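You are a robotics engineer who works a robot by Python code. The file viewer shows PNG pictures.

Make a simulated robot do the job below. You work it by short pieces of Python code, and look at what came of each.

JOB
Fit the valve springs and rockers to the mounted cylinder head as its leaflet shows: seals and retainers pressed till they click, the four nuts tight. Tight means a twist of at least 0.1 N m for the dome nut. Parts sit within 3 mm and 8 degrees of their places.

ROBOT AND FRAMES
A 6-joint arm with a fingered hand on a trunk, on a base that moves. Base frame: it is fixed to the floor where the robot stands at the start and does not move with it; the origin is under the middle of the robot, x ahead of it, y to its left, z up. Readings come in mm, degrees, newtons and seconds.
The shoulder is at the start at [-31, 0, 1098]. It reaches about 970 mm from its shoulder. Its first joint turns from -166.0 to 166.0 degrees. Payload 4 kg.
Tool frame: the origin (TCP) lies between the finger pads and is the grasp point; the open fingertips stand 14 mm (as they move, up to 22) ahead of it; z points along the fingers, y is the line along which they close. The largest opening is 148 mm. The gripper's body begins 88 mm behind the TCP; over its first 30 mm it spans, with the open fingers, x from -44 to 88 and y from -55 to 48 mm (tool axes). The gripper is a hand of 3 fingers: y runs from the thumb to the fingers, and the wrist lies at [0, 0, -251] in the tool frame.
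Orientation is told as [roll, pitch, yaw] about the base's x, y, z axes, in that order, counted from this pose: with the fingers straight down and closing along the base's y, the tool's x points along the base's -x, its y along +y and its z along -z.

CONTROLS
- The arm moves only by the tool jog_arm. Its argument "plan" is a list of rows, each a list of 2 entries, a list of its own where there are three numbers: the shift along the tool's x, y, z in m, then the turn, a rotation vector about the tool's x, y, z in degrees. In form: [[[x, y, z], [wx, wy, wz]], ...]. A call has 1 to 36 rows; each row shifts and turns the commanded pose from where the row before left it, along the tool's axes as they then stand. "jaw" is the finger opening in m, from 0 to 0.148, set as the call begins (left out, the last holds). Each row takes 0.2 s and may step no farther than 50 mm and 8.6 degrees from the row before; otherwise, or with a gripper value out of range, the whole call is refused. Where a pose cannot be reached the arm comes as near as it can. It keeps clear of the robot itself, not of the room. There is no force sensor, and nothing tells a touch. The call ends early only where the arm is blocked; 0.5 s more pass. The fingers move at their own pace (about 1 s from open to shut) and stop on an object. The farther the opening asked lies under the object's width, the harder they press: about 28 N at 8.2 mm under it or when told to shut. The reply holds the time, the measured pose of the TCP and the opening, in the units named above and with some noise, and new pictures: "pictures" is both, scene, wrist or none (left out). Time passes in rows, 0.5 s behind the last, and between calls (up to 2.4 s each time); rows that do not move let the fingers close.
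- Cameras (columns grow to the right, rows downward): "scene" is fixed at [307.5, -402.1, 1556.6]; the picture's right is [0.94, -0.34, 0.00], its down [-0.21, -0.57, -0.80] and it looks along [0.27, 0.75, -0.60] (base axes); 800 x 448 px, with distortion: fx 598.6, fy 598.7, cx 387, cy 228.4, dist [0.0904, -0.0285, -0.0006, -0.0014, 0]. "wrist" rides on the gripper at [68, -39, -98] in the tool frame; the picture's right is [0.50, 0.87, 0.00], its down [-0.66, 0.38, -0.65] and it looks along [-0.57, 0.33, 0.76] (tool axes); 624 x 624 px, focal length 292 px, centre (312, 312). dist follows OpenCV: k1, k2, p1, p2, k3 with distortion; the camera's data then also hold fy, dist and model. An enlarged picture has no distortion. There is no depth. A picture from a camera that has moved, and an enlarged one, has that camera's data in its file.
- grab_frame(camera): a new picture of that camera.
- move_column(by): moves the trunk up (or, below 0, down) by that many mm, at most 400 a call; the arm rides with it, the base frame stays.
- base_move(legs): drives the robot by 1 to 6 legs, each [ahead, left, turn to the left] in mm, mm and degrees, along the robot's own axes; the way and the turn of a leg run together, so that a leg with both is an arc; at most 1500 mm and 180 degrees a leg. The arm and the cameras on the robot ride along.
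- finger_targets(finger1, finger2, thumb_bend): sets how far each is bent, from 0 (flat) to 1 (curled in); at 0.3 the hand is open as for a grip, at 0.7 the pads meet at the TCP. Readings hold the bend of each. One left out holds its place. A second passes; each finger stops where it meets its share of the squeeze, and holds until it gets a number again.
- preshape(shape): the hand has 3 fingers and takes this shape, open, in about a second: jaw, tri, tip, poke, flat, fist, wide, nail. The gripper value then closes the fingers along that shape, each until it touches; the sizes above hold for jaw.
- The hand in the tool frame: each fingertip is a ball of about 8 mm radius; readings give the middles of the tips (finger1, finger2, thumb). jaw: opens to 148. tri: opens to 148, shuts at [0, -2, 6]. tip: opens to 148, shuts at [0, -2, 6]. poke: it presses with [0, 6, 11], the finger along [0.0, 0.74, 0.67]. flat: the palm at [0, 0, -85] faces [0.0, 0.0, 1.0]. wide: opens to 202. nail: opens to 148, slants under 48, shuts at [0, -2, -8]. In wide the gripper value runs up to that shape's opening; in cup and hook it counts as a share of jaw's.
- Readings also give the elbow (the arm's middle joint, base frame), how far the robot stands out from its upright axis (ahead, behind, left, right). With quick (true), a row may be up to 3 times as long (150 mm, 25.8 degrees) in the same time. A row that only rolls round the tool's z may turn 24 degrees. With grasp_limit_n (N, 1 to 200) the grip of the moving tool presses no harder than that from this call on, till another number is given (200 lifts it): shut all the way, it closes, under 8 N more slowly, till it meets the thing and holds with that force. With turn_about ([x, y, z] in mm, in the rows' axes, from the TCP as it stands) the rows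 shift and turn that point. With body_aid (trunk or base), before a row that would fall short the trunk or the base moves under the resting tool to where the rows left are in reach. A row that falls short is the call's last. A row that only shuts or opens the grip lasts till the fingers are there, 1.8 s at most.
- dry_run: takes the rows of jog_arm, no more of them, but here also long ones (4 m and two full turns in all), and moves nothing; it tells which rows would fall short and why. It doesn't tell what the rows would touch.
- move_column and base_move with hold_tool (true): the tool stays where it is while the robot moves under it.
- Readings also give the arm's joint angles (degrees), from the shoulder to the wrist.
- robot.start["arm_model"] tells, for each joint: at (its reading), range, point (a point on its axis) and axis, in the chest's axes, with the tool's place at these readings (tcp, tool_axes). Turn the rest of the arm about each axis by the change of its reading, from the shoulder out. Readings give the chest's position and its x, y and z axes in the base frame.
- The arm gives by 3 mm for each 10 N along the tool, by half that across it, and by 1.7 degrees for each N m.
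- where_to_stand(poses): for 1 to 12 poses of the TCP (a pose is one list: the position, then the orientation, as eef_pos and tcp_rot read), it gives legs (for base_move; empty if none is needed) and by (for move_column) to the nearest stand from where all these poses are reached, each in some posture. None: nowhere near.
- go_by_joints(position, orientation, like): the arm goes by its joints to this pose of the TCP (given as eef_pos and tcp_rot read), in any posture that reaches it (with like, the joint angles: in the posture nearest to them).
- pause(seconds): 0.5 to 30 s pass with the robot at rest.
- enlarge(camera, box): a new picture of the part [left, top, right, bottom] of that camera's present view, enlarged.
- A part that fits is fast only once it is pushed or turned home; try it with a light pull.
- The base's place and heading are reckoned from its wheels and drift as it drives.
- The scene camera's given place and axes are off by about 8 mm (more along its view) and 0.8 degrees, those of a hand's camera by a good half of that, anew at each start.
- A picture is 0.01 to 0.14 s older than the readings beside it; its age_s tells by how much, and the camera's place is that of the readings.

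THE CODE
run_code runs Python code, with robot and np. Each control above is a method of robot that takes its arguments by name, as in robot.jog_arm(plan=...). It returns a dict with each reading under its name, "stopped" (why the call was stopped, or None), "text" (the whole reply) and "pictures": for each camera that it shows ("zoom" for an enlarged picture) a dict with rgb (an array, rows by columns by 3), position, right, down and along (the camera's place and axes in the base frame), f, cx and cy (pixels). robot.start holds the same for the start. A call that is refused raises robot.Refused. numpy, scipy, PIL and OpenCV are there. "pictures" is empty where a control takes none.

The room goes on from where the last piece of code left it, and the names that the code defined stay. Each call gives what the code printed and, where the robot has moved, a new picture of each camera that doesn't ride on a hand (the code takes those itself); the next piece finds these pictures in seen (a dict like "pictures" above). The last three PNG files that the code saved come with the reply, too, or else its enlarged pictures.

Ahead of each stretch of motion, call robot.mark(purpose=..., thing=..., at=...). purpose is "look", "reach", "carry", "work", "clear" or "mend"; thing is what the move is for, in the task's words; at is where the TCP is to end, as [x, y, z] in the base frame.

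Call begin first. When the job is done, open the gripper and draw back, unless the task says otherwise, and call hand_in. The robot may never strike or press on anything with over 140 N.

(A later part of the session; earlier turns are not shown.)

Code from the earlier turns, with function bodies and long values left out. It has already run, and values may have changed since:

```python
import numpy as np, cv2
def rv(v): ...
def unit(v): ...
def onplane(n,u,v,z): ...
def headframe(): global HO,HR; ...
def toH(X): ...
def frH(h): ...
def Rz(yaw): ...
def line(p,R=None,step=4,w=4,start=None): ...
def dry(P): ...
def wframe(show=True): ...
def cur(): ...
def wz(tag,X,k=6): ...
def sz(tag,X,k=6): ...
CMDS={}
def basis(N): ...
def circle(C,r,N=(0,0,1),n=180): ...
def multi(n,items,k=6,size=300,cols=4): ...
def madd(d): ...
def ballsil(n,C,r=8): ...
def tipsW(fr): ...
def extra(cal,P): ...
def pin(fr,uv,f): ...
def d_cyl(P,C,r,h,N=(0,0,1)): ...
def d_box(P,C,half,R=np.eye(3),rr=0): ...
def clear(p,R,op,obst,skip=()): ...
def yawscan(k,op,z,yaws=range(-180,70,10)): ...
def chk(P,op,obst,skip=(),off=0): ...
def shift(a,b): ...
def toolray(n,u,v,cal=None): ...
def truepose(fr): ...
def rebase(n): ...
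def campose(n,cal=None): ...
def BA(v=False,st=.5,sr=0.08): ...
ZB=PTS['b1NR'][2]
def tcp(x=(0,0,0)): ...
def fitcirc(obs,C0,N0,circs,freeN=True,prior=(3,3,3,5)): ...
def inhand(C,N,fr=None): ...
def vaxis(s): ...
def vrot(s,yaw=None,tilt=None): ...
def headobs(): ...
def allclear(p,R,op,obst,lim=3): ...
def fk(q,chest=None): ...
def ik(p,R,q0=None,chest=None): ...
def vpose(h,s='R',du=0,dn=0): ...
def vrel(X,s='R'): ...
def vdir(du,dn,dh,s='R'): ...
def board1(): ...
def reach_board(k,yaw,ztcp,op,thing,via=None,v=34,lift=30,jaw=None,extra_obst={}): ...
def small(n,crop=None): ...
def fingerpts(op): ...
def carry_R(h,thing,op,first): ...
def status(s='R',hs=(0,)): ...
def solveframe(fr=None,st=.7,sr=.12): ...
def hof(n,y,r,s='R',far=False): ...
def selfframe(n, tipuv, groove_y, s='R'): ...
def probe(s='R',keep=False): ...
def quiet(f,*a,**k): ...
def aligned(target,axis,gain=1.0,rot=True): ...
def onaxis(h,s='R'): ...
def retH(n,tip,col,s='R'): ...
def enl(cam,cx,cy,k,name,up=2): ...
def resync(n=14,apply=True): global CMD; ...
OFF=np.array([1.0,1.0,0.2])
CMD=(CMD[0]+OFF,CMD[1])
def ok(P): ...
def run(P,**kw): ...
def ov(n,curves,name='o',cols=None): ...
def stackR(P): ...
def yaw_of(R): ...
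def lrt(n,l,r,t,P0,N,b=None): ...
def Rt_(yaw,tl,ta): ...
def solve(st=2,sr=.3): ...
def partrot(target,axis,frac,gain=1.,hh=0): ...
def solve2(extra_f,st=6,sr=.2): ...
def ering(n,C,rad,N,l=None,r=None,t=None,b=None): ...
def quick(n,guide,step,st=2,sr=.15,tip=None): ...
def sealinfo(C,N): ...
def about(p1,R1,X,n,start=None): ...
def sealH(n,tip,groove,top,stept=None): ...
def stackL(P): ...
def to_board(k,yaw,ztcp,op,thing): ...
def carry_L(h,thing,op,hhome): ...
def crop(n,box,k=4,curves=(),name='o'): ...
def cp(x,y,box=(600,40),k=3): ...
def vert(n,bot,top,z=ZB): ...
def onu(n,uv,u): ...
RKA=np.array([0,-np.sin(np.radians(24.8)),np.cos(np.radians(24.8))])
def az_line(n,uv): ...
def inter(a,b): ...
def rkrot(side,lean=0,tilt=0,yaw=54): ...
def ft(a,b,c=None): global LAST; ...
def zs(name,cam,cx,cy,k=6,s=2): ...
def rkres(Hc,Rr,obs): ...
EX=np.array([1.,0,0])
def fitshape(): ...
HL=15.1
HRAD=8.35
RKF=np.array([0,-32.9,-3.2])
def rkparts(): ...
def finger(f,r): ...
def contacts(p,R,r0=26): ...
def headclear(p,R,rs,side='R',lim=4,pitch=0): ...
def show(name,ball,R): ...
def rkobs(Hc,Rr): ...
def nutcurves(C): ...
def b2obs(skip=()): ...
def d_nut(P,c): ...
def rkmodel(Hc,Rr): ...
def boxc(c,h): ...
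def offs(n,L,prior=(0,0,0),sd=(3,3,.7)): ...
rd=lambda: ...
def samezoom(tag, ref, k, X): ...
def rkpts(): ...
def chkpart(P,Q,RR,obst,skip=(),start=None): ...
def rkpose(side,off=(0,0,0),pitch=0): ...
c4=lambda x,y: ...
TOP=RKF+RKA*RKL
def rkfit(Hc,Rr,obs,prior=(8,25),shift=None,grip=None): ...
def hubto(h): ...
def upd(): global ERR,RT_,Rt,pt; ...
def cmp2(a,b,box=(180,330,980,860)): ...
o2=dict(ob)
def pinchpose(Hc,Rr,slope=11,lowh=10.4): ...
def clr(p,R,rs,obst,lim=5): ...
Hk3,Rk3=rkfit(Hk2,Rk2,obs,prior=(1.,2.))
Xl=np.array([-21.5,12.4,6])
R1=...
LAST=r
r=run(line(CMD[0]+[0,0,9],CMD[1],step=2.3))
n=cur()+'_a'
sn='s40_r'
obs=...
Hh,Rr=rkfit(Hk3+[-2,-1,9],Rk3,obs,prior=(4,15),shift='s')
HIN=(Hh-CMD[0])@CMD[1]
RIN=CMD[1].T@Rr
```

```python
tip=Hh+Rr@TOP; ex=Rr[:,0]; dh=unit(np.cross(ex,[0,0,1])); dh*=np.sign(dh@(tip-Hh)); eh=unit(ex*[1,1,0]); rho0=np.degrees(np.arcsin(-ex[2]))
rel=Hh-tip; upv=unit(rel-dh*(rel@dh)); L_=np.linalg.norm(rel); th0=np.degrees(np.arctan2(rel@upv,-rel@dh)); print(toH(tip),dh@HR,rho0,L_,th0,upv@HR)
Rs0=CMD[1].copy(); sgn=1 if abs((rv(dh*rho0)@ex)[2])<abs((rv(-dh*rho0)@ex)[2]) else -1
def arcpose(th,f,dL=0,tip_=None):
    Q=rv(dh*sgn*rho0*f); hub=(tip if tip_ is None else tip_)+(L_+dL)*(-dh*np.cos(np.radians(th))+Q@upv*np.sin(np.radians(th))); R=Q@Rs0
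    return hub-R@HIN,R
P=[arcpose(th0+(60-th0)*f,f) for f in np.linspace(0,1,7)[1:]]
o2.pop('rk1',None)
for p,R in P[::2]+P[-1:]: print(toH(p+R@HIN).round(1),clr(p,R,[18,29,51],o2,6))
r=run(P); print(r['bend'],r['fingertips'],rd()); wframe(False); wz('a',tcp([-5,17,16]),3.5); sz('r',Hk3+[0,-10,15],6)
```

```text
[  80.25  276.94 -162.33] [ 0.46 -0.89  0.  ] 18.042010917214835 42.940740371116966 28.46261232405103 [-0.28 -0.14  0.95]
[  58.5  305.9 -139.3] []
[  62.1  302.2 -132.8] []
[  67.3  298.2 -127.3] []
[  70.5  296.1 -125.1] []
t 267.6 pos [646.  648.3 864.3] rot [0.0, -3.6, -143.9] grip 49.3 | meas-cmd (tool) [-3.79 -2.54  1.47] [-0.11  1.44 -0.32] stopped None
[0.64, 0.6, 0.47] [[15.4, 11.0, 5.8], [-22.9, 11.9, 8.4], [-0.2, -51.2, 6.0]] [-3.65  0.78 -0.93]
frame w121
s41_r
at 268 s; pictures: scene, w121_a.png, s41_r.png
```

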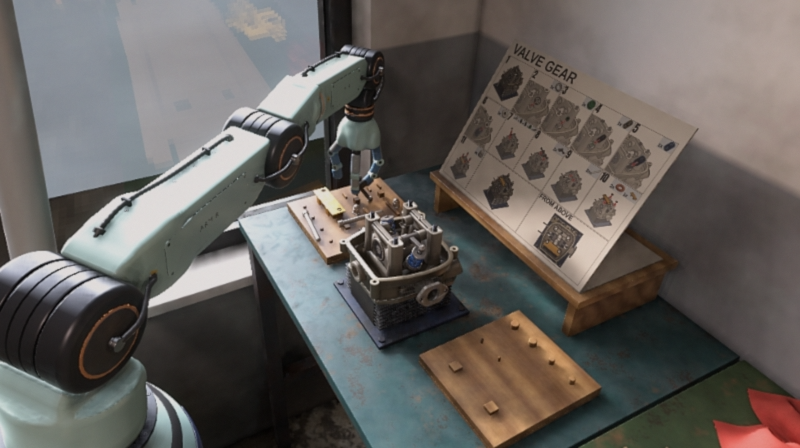

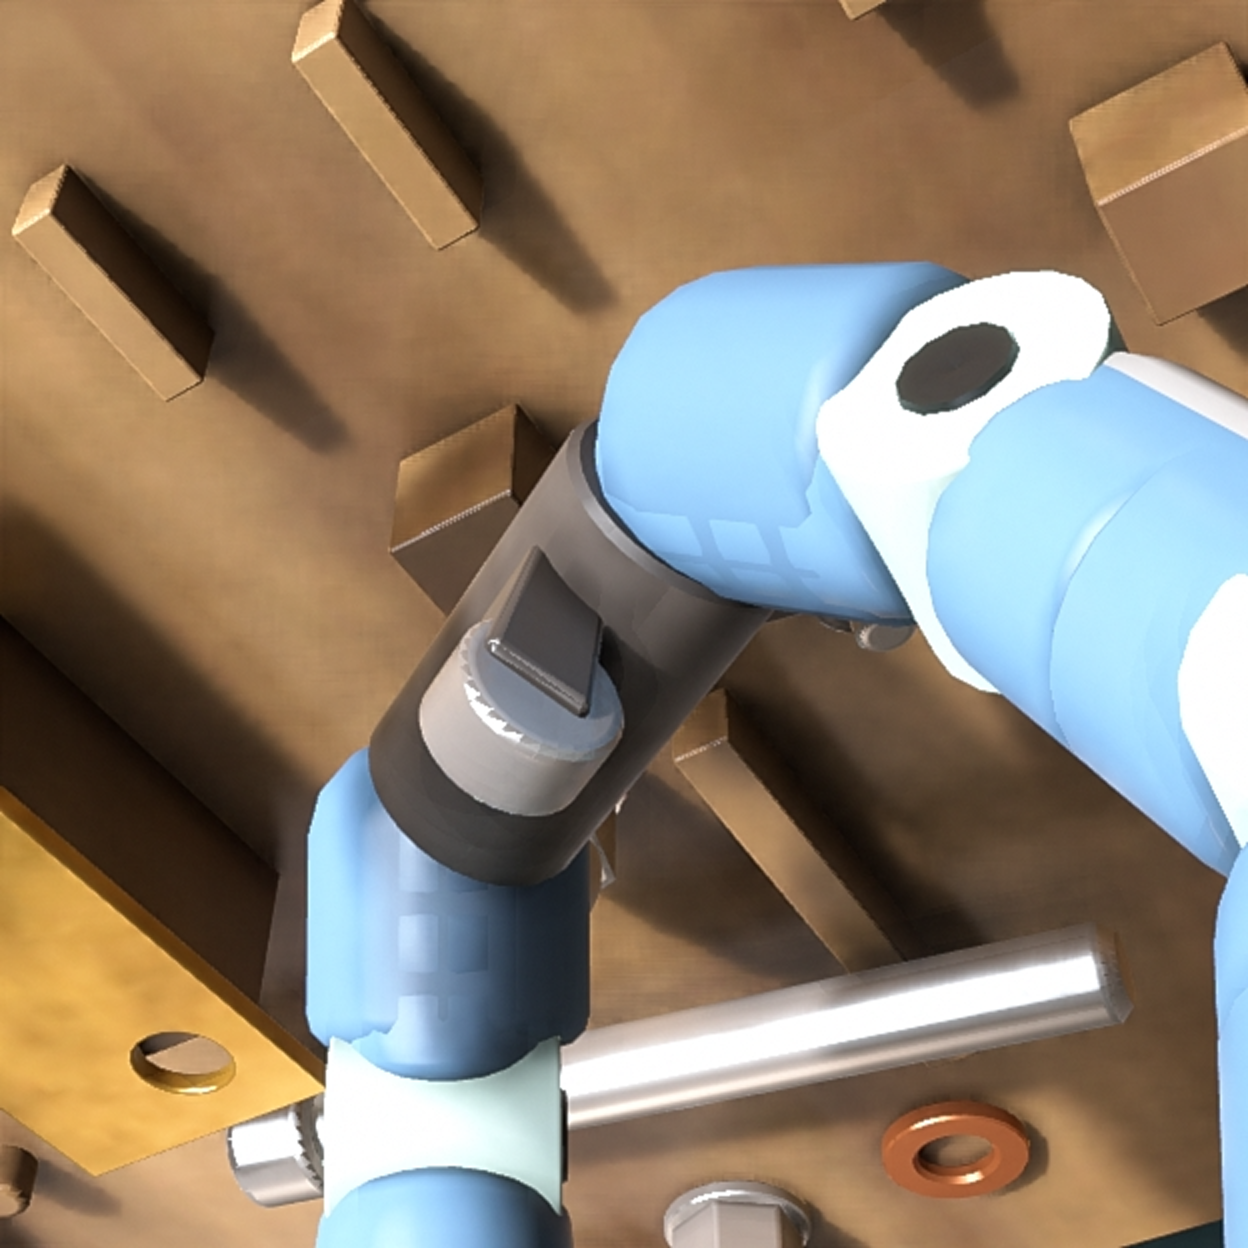

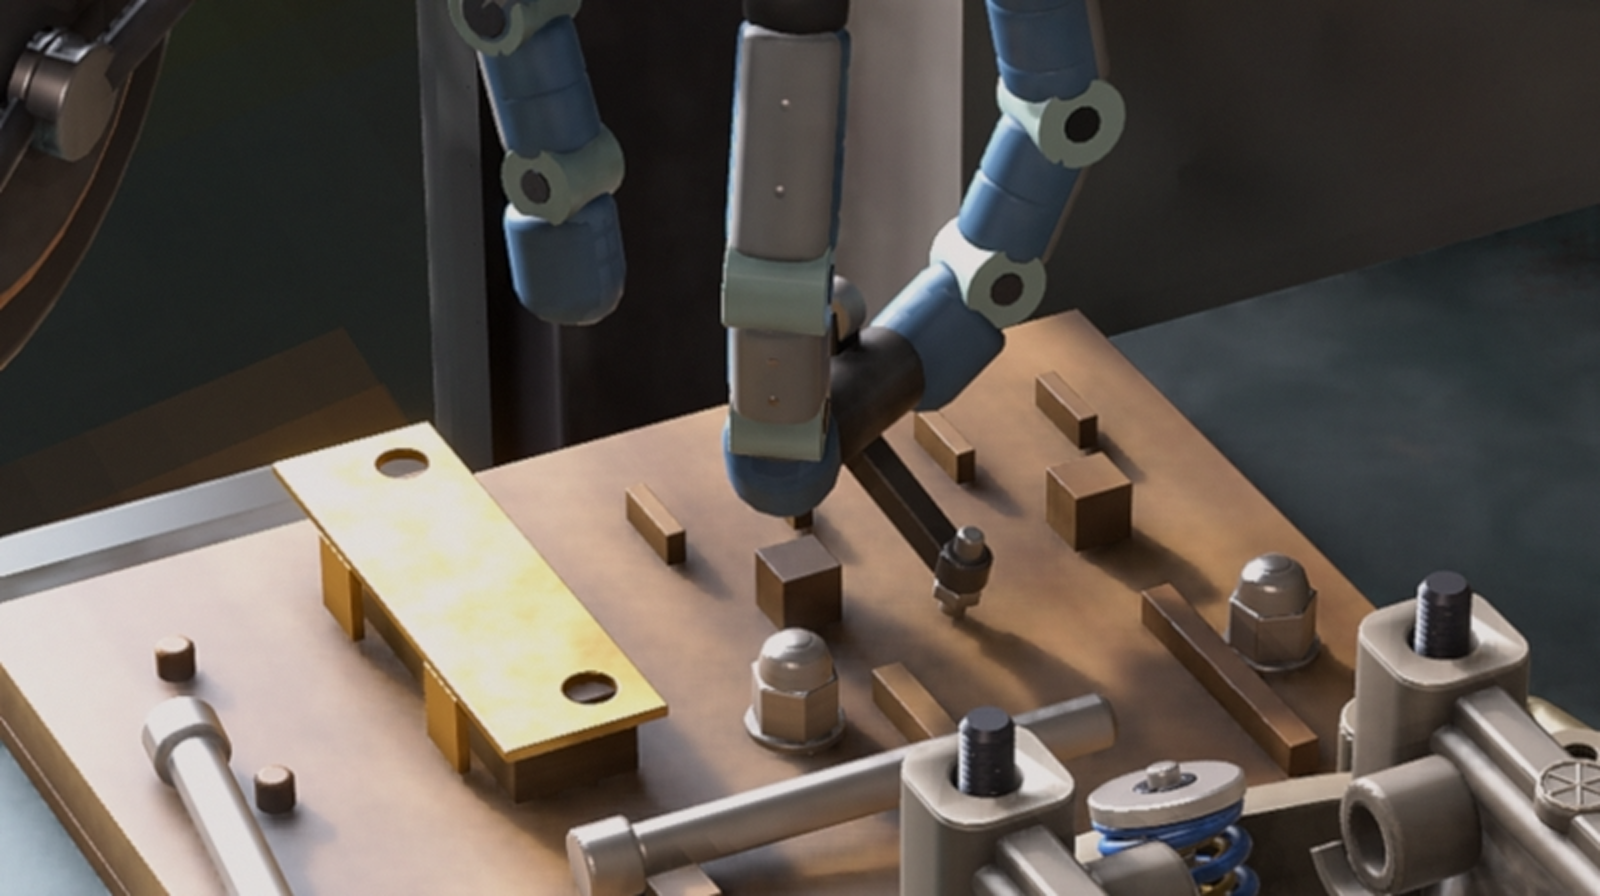

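```python
HIN=np.array([-3,11.3,8.3]); exh=unit(np.array([-1,0,0.07]))      # hub axis in the hand
Rf=HR@Rz(0); ax=Rf@exh; Rf=rv(np.cross(ax,HR[:,0])*57.3)@Rf; print((Rf@exh)@HR, Rf[:,2]@HR)
hubpose=lambda h,R:(frH([h[0],h[1],h[2]-163.7])-R@HIN,R)
lean=rv(6*np.array([np.sin(np.radians(46)),-np.cos(np.radians(46)),0]))
W=[hubpose([70,284,50],lean@CMD[1]),hubpose([62,276,53],lean@Rz(-70)),hubpose([56.4,270,49],Rf)]
print((W[0][1]@[0,0,-1]).round(2))
P=line(*W[0],step=6,w=3)+about(*W[1],HIN,10,start=W[0])+about(*W[2],HIN,11,start=W[1])
print(len(P),dry(P)['text'][:24])
for p,R in P[::3]+P[-1:]: print(toH(p+R@HIN).round(1),clr(p,R,[19,26,51],o2,10))
```

```text
[ 1. -0. -0.] [ 0.07  0.   -1.  ]
[-0.   -0.03  1.  ]
every row is in reach
25 every row is in reach
fi
[  71.5  294.2 -122.9] []
[  70.   284.  -113.7] []
[  67.6  281.6 -112.8] []
[  65.2  279.2 -111.9] []
[  62.8  276.8 -111. ] []
[  61.   274.9 -111.4] []
[  59.5  273.3 -112.5] []
[  57.9  271.6 -113.6] []
[  56.4  270.  -114.7] []
[  56.4  270.  -114.7] []
at 268 s; pictures: scene
```

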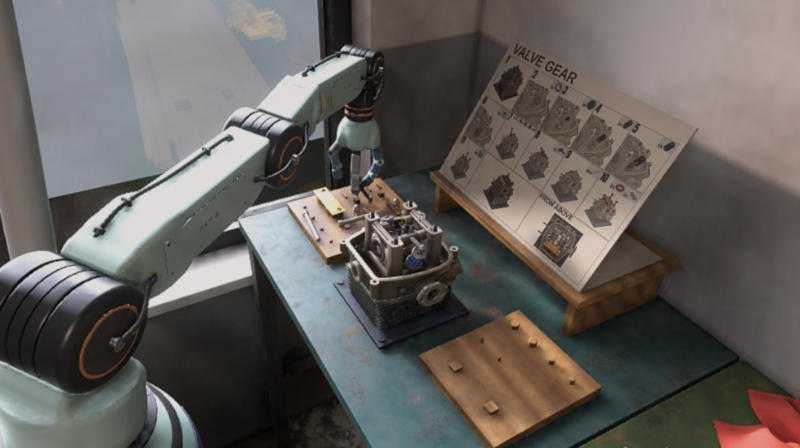

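```python
W=[hubpose([74,283,53],lean@CMD[1]),hubpose([66,273,60],lean@Rz(-70)),hubpose([56.4,270,50],Rf)]
P=line(*W[0],step=6,w=3)+about(*W[1],HIN,10,start=W[0])+about(*W[2],HIN,11,start=W[1])
r=run(P); print(r['bend'],r['fingertips'],rd()); wframe(False); wz('a',tcp([-3,11,22]),3.); sz('r',frH([56,285,-135]),6)
```

```text
t 273.0 pos [636.2 595.5 876.5] rot [0.6, -5.3, 8.6] grip 48.9 | meas-cmd (tool) [4.9  0.27 0.84] [-0.61 -1.3  -0.18] stopped None
[0.64, 0.6, 0.47] [[14.7, 11.7, 5.9], [-22.9, 11.9, 8.4], [-0.2, -51.2, 6.0]] [-3.82  0.55 -0.98]
frame w122
s42_r
at 273 s; pictures: scene, w122_a.png, s42_r.png
```

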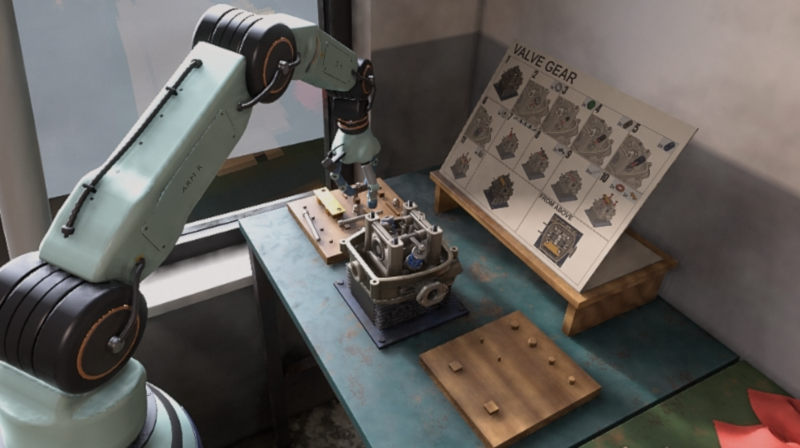

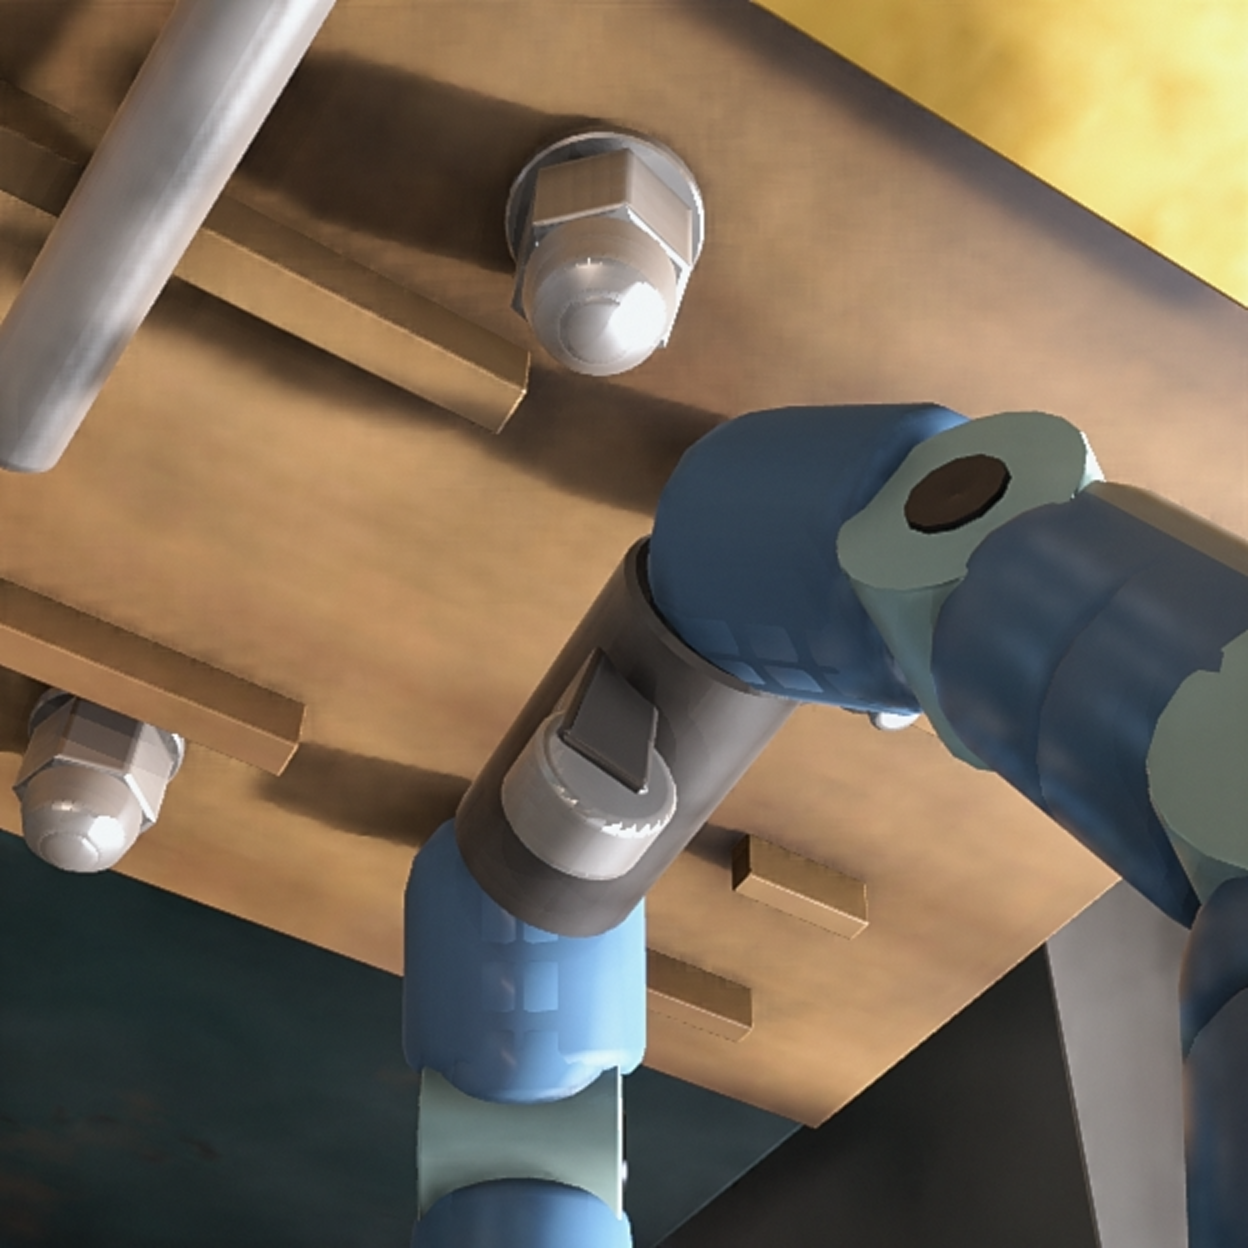

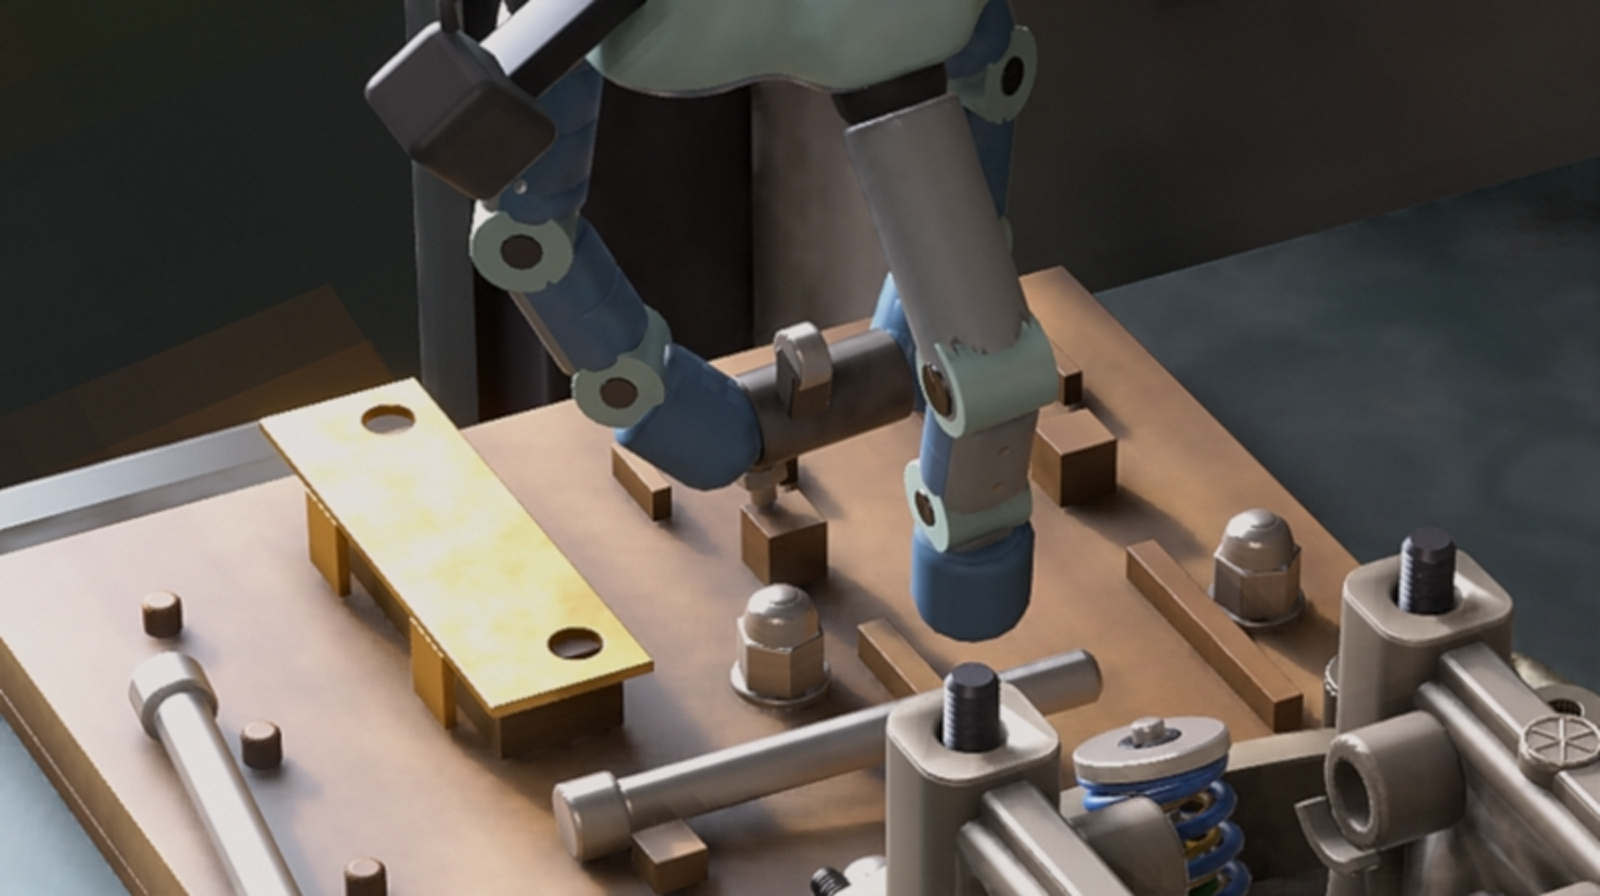

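```python
old=(CMD[0].copy(),CMD[1].copy()); new=resync(apply=False); print(new[0]+OFF-old[0])
```

```text
rms 0.28 cmd [636.88 595.13 875.95] cmd-read [ 0.68 -0.37 -0.55  0.01 -0.04  0.22] new-old [-4.15 -0.82 -1.73] [-0.61 -1.34  0.04] tips [[14.9, 11.1, 6.0], [-23.0, 11.9, 7.9], [0.1, -51.1, 5.9]]
[-3.15  0.18 -1.53]
at 273 s; pictures: scene
```

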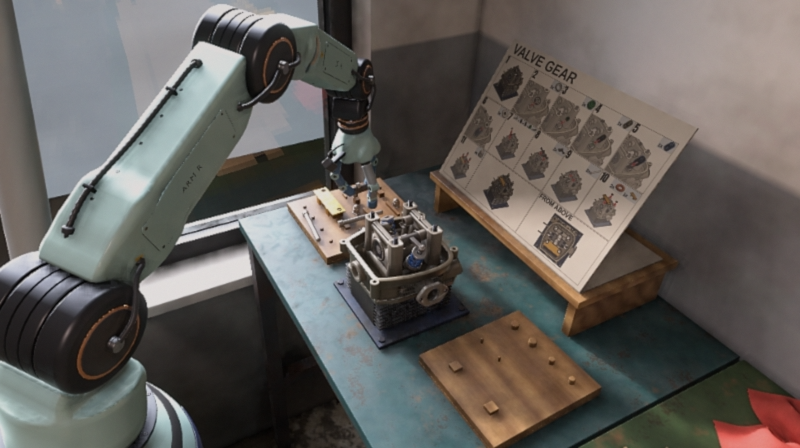

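```python
CMD=(new[0]+OFF,new[1]); CMDS[cur()]=(CMD[0].copy(),CMD[1].copy()); print(rd())
n=cur()+'_a'; sn='s42_r'
crop(sn,(660,290,980,600),4,name='o2')
ROL=np.array([-5,13.6,-7.5])
H0=CMD[0]+CMD[1]@HIN; R0_=HR@rv([0,0,180])@rv([0,180,0]); R0_=rv(HR[:,0]*-42)@R0_; print((HR.T@R0_).round(2))
ov(n,rkmodel(H0,R0_)+boxc([56.4,290.6,-163.7+5.75],[5.9,5.9,5.75])+[circle(frH([40.2,258.8,-162.2]),8.9,[0,0,1])]+boxc([116.4+13.2-26.4,323.5,-160.5],[1.8,8.9,3.2]))
```

```text
[-0.68  0.37  0.55]
[[ 1.   -0.   -0.  ]
 [-0.   -0.74 -0.67]
 [-0.    0.67 -0.74]]
at 273 s; pictures: o2.png, o.png
```

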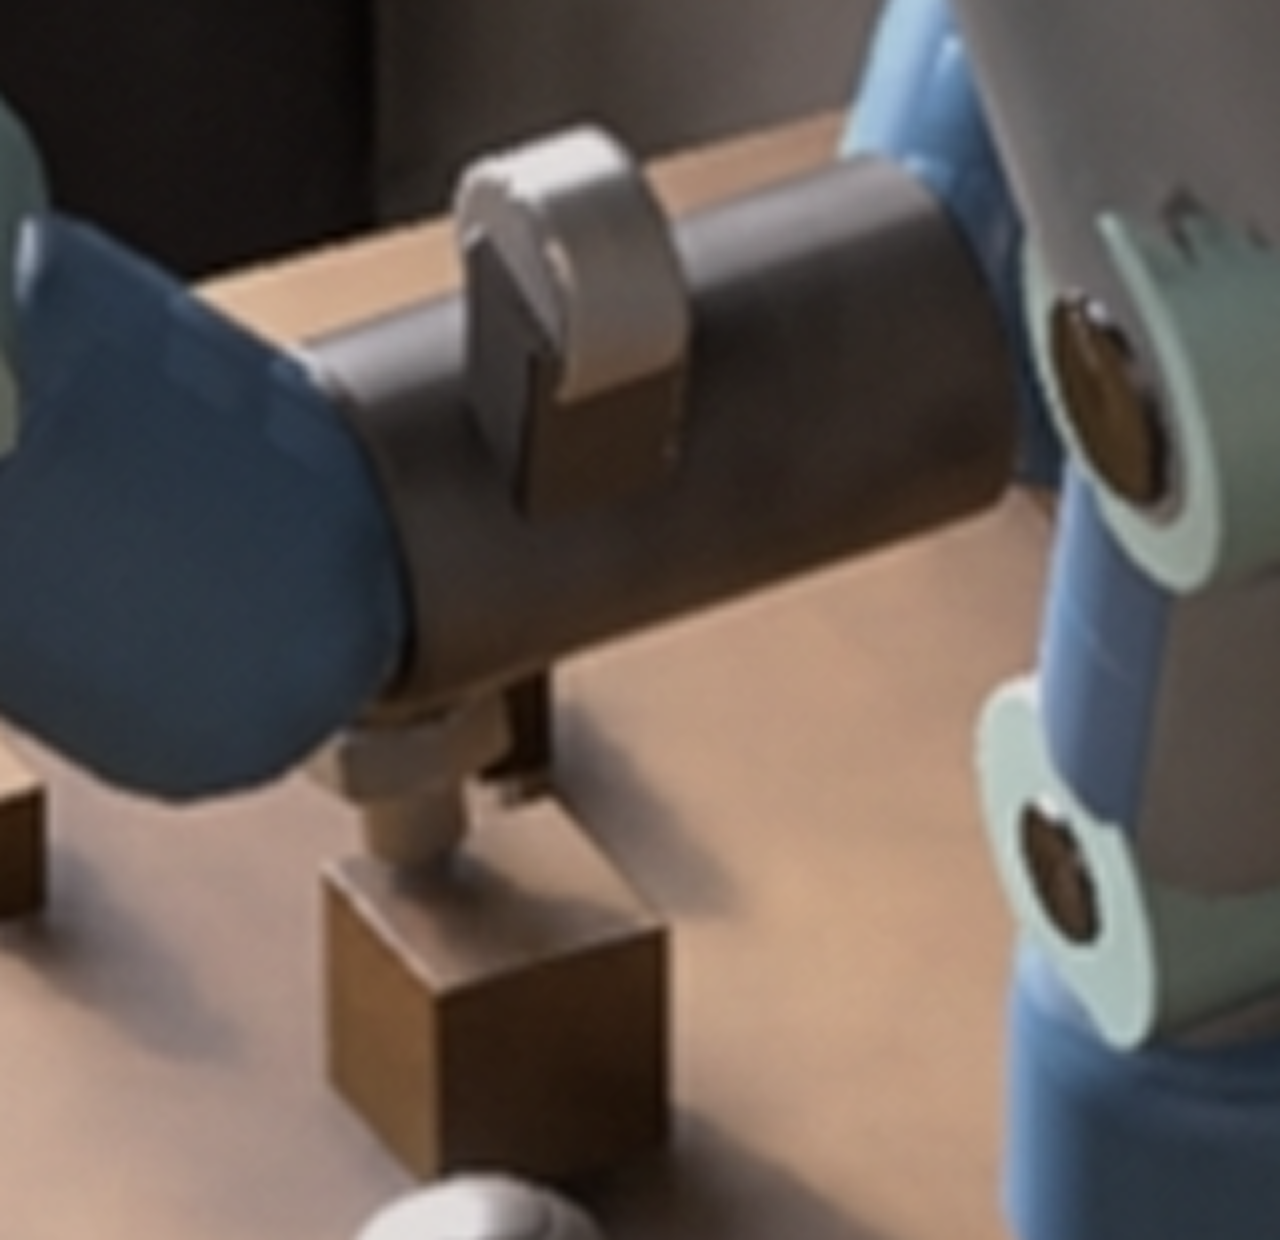

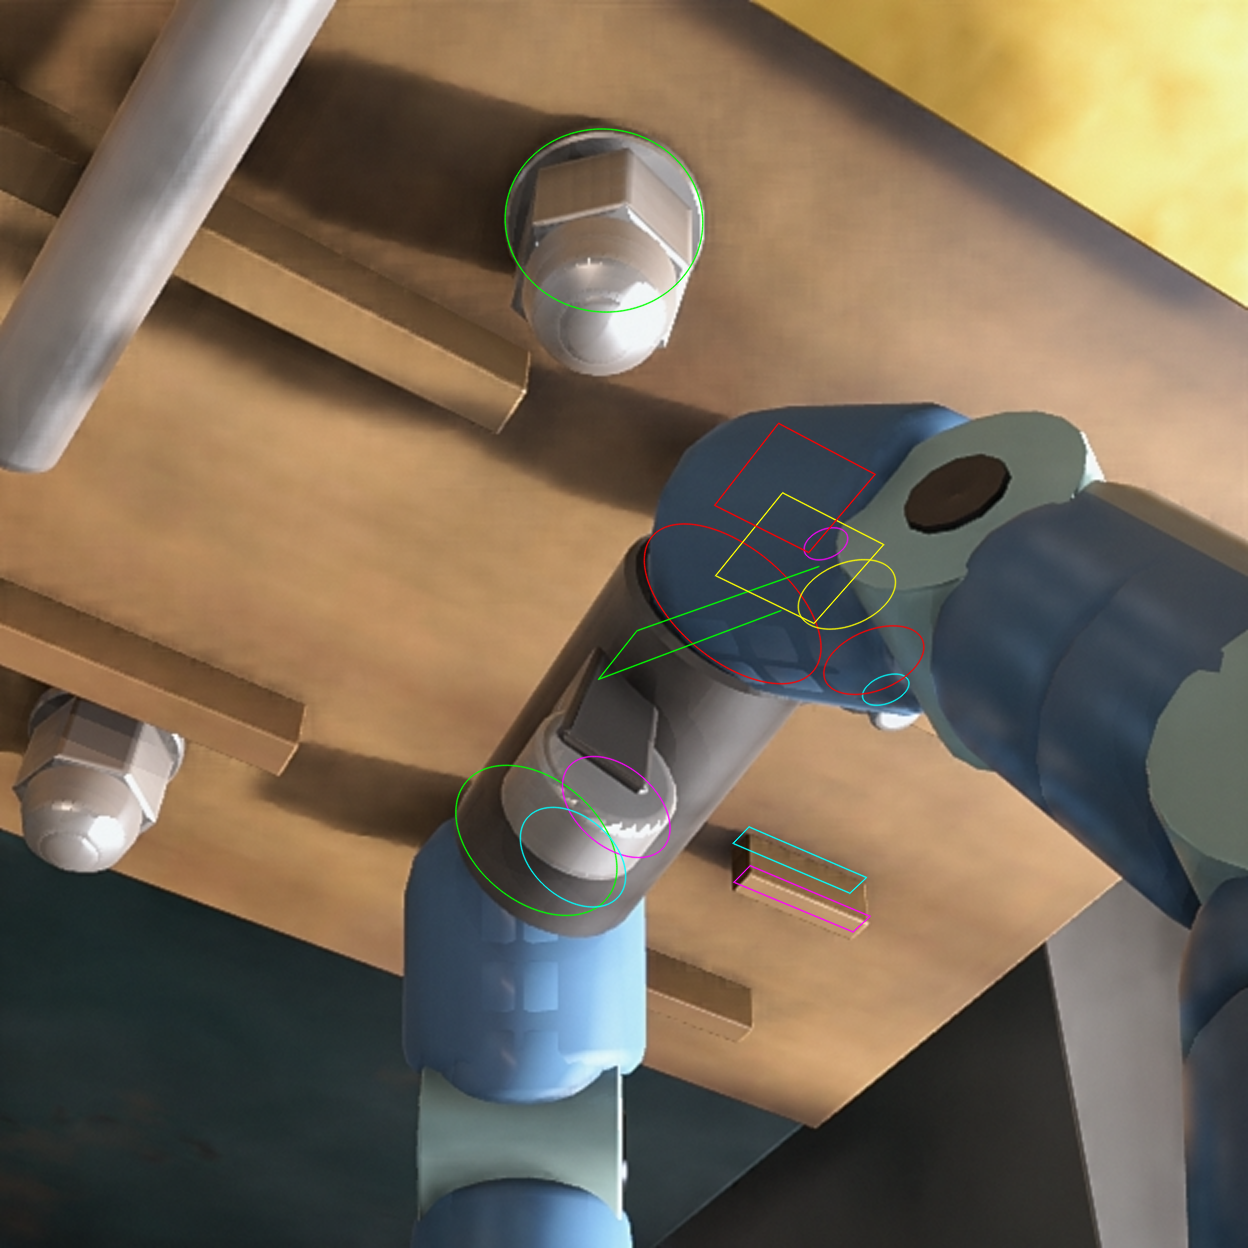

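```python
c4=lambda x,y:cp(x,y,(660,290),4)
obs=[(n,'pt',(893,713),RKF),(n,'circ',(457,825),[HL-.6,0,0],EX,HRAD),(n,'circ',(505,908),[HL-.6,0,0],EX,HRAD),(n,'circ',(590,937),[HL-.6,0,0],EX,HRAD),(n,'sil',(520,715)),(n,'sil',(610,585)),(n,'sil',(690,840)),(n,'sil',(790,715)),
 (n,'circ',(627,580),[-HL+.6,0,0],EX,HRAD),(n,'circ',(690,662),[-HL+.6,0,0],EX,HRAD),
 (sn,'pt',c4(414,835),TOP),(sn,'sil',c4(380,322)),(sn,'sil',c4(820,172)),(sn,'sil',c4(600,648)),(sn,'sil',c4(980,512)),(sn,'circ',c4(1014,420),[HL-.6,0,0],EX,HRAD),(sn,'circ',c4(412,620),[-HL+.6,0,0],EX,HRAD)]
Hh,Rr=rkfit(H0,R0_,obs,prior=(3,10),shift='s'); print(toH(Hh)+[0,0,163.7],(HR.T@Rr).round(2),'tip',toH(Hh+Rr@TOP)+[0,0,163.7],'foot',toH(Hh+Rr@RKF)+[0,0,163.7])
HIN=(Hh-CMD[0])@CMD[1]; exh=CMD[1].T@Rr[:,0]; print(HIN,exh)
crop(sn,(660,290,980,600),4,rkmodel(Hh,Rr)+boxc([56.4,290.6,-163.7+5.75],[5.9,5.9,5.75]),'o2')
```

```text
res [ 1.7  1.4  0.3 -0.3 -1.  -0.  -0.6  0.8  0.  -0.4  0.4  1.2  1.6 -0.9 -0.5  0.9 -0.1 -1.8  2. ] sd [0.39 0.31 0.47 0.32 0.37 0.32] shift [-1.3 -0.3 -1. ]
[ 54.22 271.36  49.16] [[ 1.   -0.01  0.05]
 [ 0.03 -0.78 -0.63]
 [ 0.04  0.63 -0.78]] tip [ 55.17 294.53  13.03] foot [ 54.23 299.01  31.05]
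[-3.76 11.94  7.89] [-1.    0.03  0.05]
at 273 s; pictures: o2.png
```

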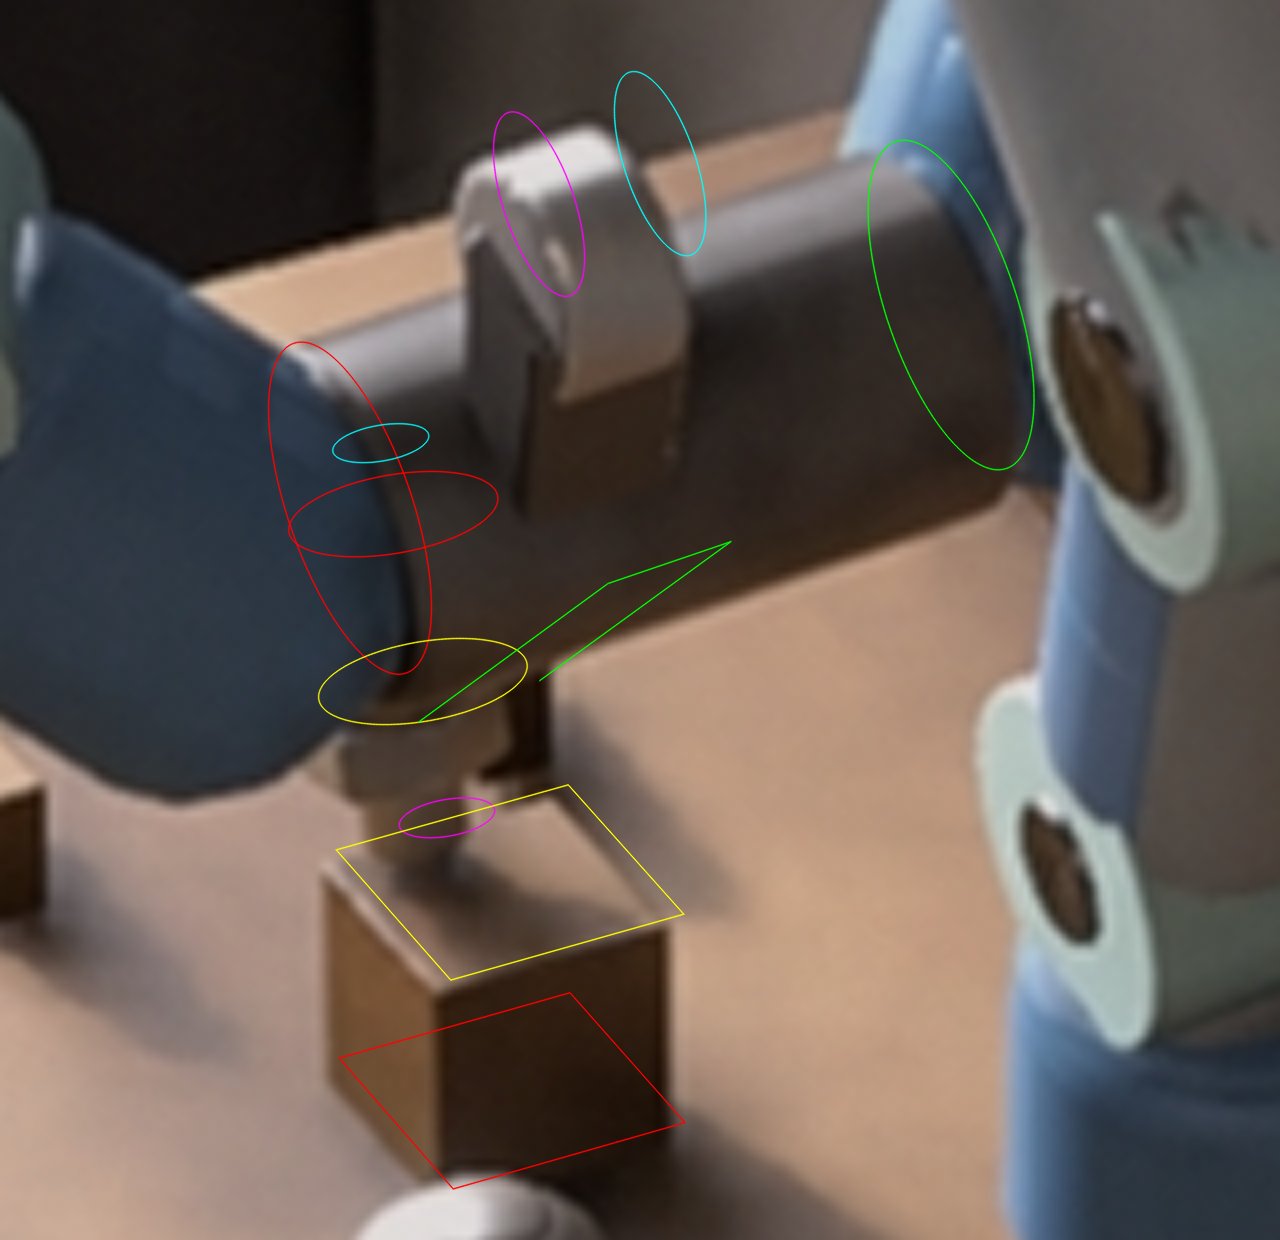

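```python
HIN=HIN+CMD[1].T@HR@[-.4,0,-.3]
ax=CMD[1]@exh; Rf=rv(np.cross(ax,HR[:,0])*57.3)@CMD[1]; print((Rf@exh)@HR,Rf[:,2]@HR)
E0=np.array([284.7,11.5]); arc=lambda c,R,th:[56.4,c[0]-R*np.cos(np.radians(th)),c[1]+R*np.sin(np.radians(th))]
hs=[[55,267,51],[56,260,51],[56.4,254,48],[56.4,251.5,43],[56.4,251.5,39],[56.4,254.3,38.6]]+[arc(E0,40.3,t) for t in np.arange(47,100,6)]
P=[hubpose(h,Rf) for h in hs]
for p,R in P[::3]+P[-1:]: print((toH(p+R@HIN)+[0,0,163.7]).round(1),clr(p,R,[19,26,51],o2,8))
r=run(P); print(r['bend'],r['fingertips'],rd()); wframe(False); wz('a',tcp([-3,11,22]),3.); sz('r',frH([56,285,-135]),6)
```

```text
[1. 0. 0.] [ 0.05  0.01 -1.  ]
[ 55. 267.  51.] []
[ 56.4 251.5  43. ] []
[ 56.4 257.2  41. ] []
[ 56.4 267.7  48. ] []
[ 56.4 279.8  51.5] []
[ 56.4 288.2  51.6] []
t 276.6 pos [636.2 613.2 877.8] rot [0.4, -2.7, 6.7] grip 47.8 | meas-cmd (tool) [1.8  0.1  1.23] [0.17 0.07 0.01] stopped None
[0.65, 0.6, 0.47] [[14.8, 9.3, 6.8], [-22.9, 11.9, 8.4], [-0.2, -51.2, 6.0]] [-0.74  0.91 -1.12]
frame w123
s43_r
at 277 s; pictures: scene, w123_a.png, s43_r.png
```

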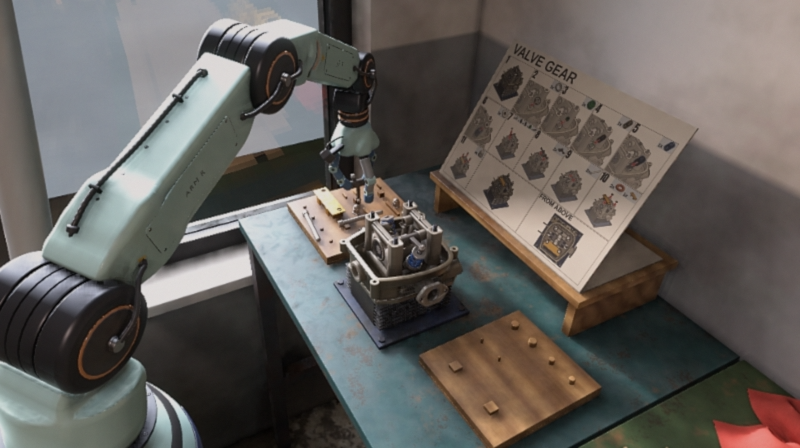

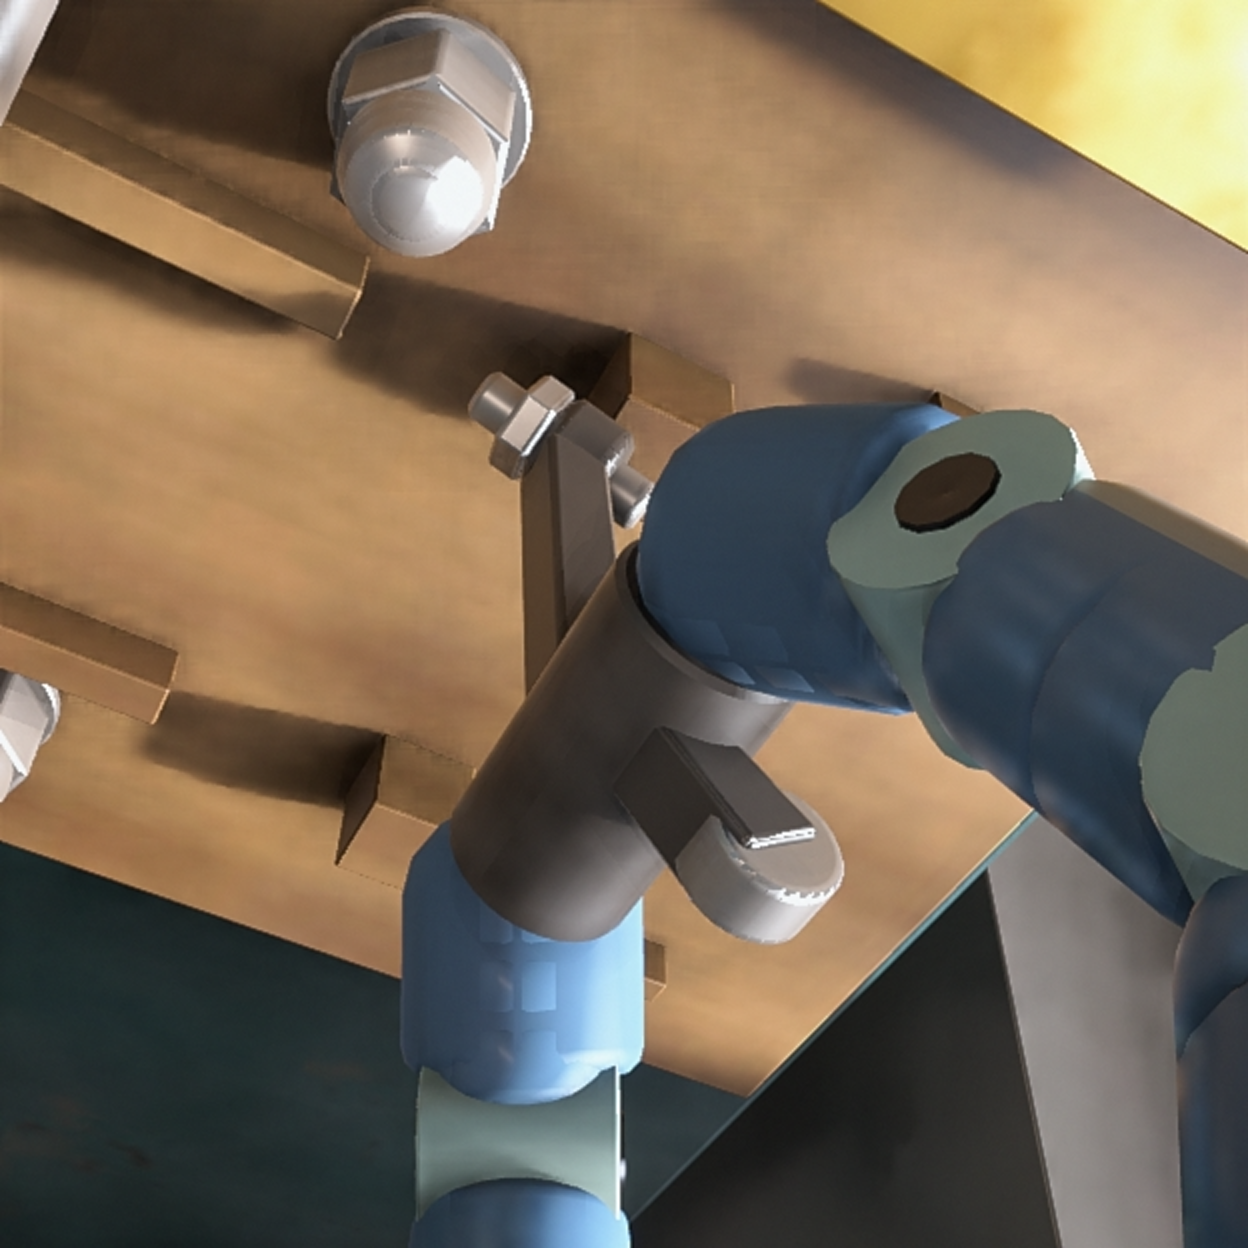

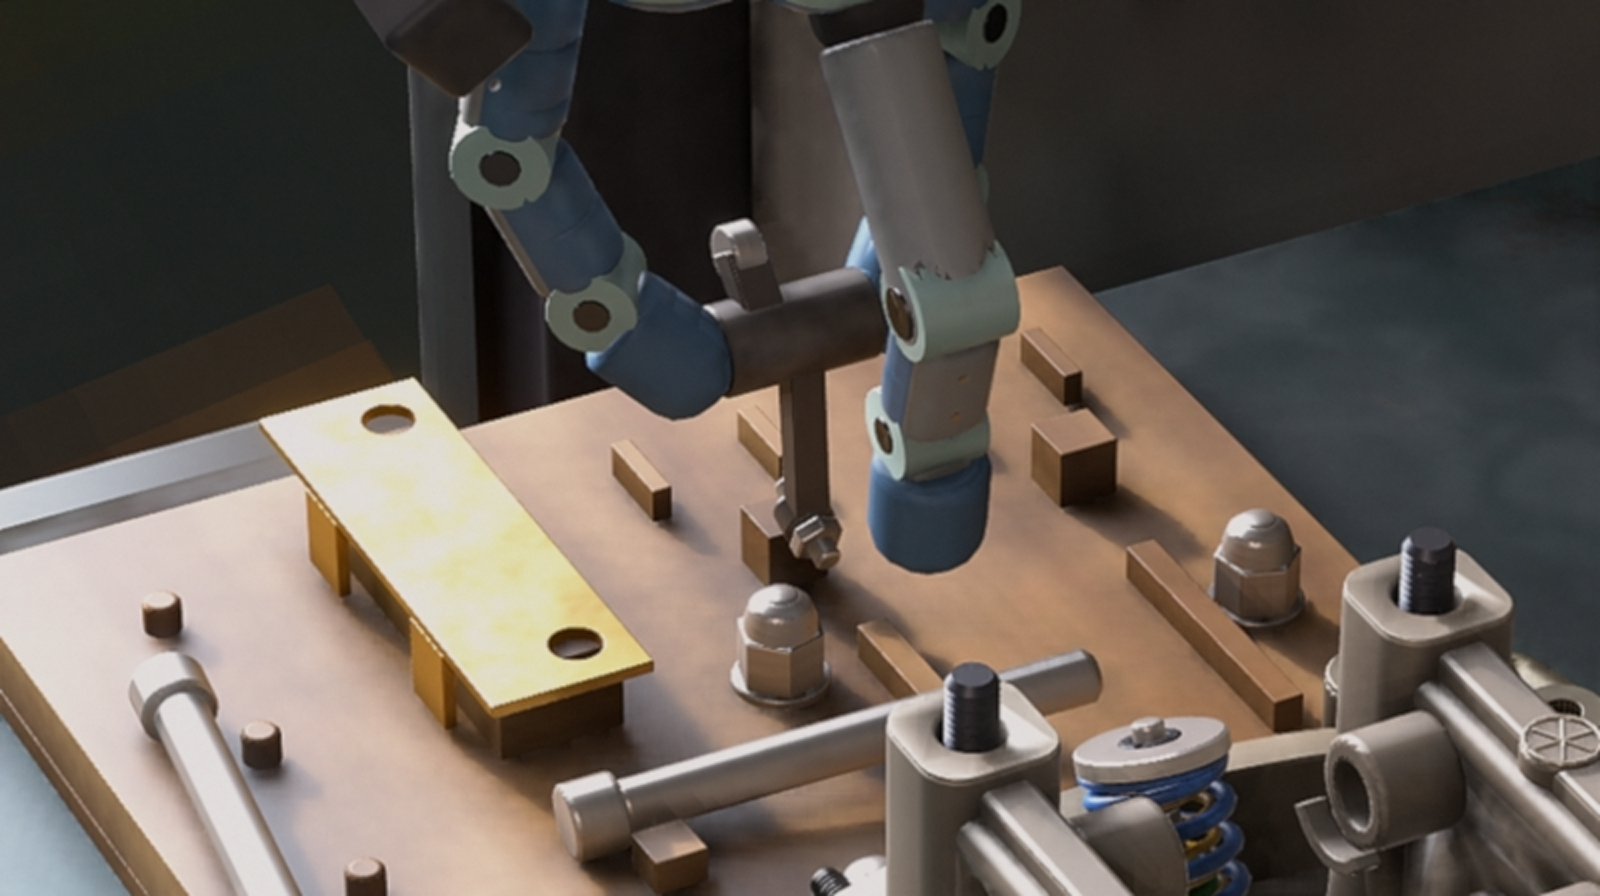

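```python
n=cur()+'_a'; sn='s43_r'
obs=[(n,'pt',(637,508),RKF),(n,'pt',(481,391),TOP),(n,'circ',(452,835),[HL-.6,0,0],EX,HRAD),(n,'circ',(500,912),[HL-.6,0,0],EX,HRAD),(n,'circ',(585,941),[HL-.6,0,0],EX,HRAD),(n,'sil',(500,738)),(n,'sil',(600,585)),(n,'sil',(655,885)),(n,'sil',(780,715)),
 (n,'circ',(617,590),[-HL+.6,0,0],EX,HRAD),(n,'circ',(690,676),[-HL+.6,0,0],EX,HRAD),
 (sn,'pt',(827,557),TOP),(sn,'sil',(800,282)),(sn,'sil',(850,268)),(sn,'sil',(760,385)),(sn,'sil',(860,358))]
Hh,Rr=rkfit(CMD[0]+CMD[1]@HIN,rv(HR[:,0]*-95)@HR@rv([0,0,180])@rv([0,180,0]),obs,prior=(2,10),shift='s'); hh=lambda X:(toH(X)+[0,0,163.7]).round(1)
print(hh(Hh),(HR.T@Rr).round(2),'alpha',np.degrees(np.arctan2(-(-Rr[:,1])[2],(-Rr[:,1])@HR[:,1])))
RKN=np.array([0,-RKA[2],RKA[1]])
for nm,X in [('boss top corner',RKF+RKA*11.6+RKN*4.8),('boss bottom corner',RKF+RKA*4.8+RKN*4.8),('foot corner',RKF+RKN*2.3)]: print(nm,X.round(1),hh(Hh+Rr@X))
print('block',[hh(onplane(n,*uv,ZB+11.5)) for uv in [(630,397)]],hh(onplane(n,631,332,ZB)),hh(onplane(n,733,385,ZB)))
ov(n,rkmodel(Hh,Rr)+boxc([56.4,290.6,-163.7+5.75],[5.9,5.9,5.75]))
```

```text
res [ 2.5 -0.  -1.1 -0.1  0.3  0.2 -0.7  0.4  0.1  1.8 -1.2  0.   0.3  1.2  1.7 -2.2 -1.9 -1.3 -0.8] sd [0.35 0.26 0.45 0.32 0.27 0.41] shift [-1.2  0.2 -0.6]
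[ 57.  287.7  52.5] [[ 1.    0.01  0.02]
 [ 0.02  0.05 -1.  ]
 [-0.01  1.    0.05]] alpha 92.72749263759222
boss top corner [  0.  -42.1   5.3] [ 56.7 280.4  10.7]
boss bottom corner [  0.  -39.3  -0.9] [ 56.7 286.7  13.3]
foot corner [  0.  -35.   -4.2] [ 56.6 290.2  17.4]
block [array([ 51.3, 284.9,  11.5])] [ 51.  284.8   0. ] [ 51.2 296.6   0. ]
at 277 s; pictures: o.png
```

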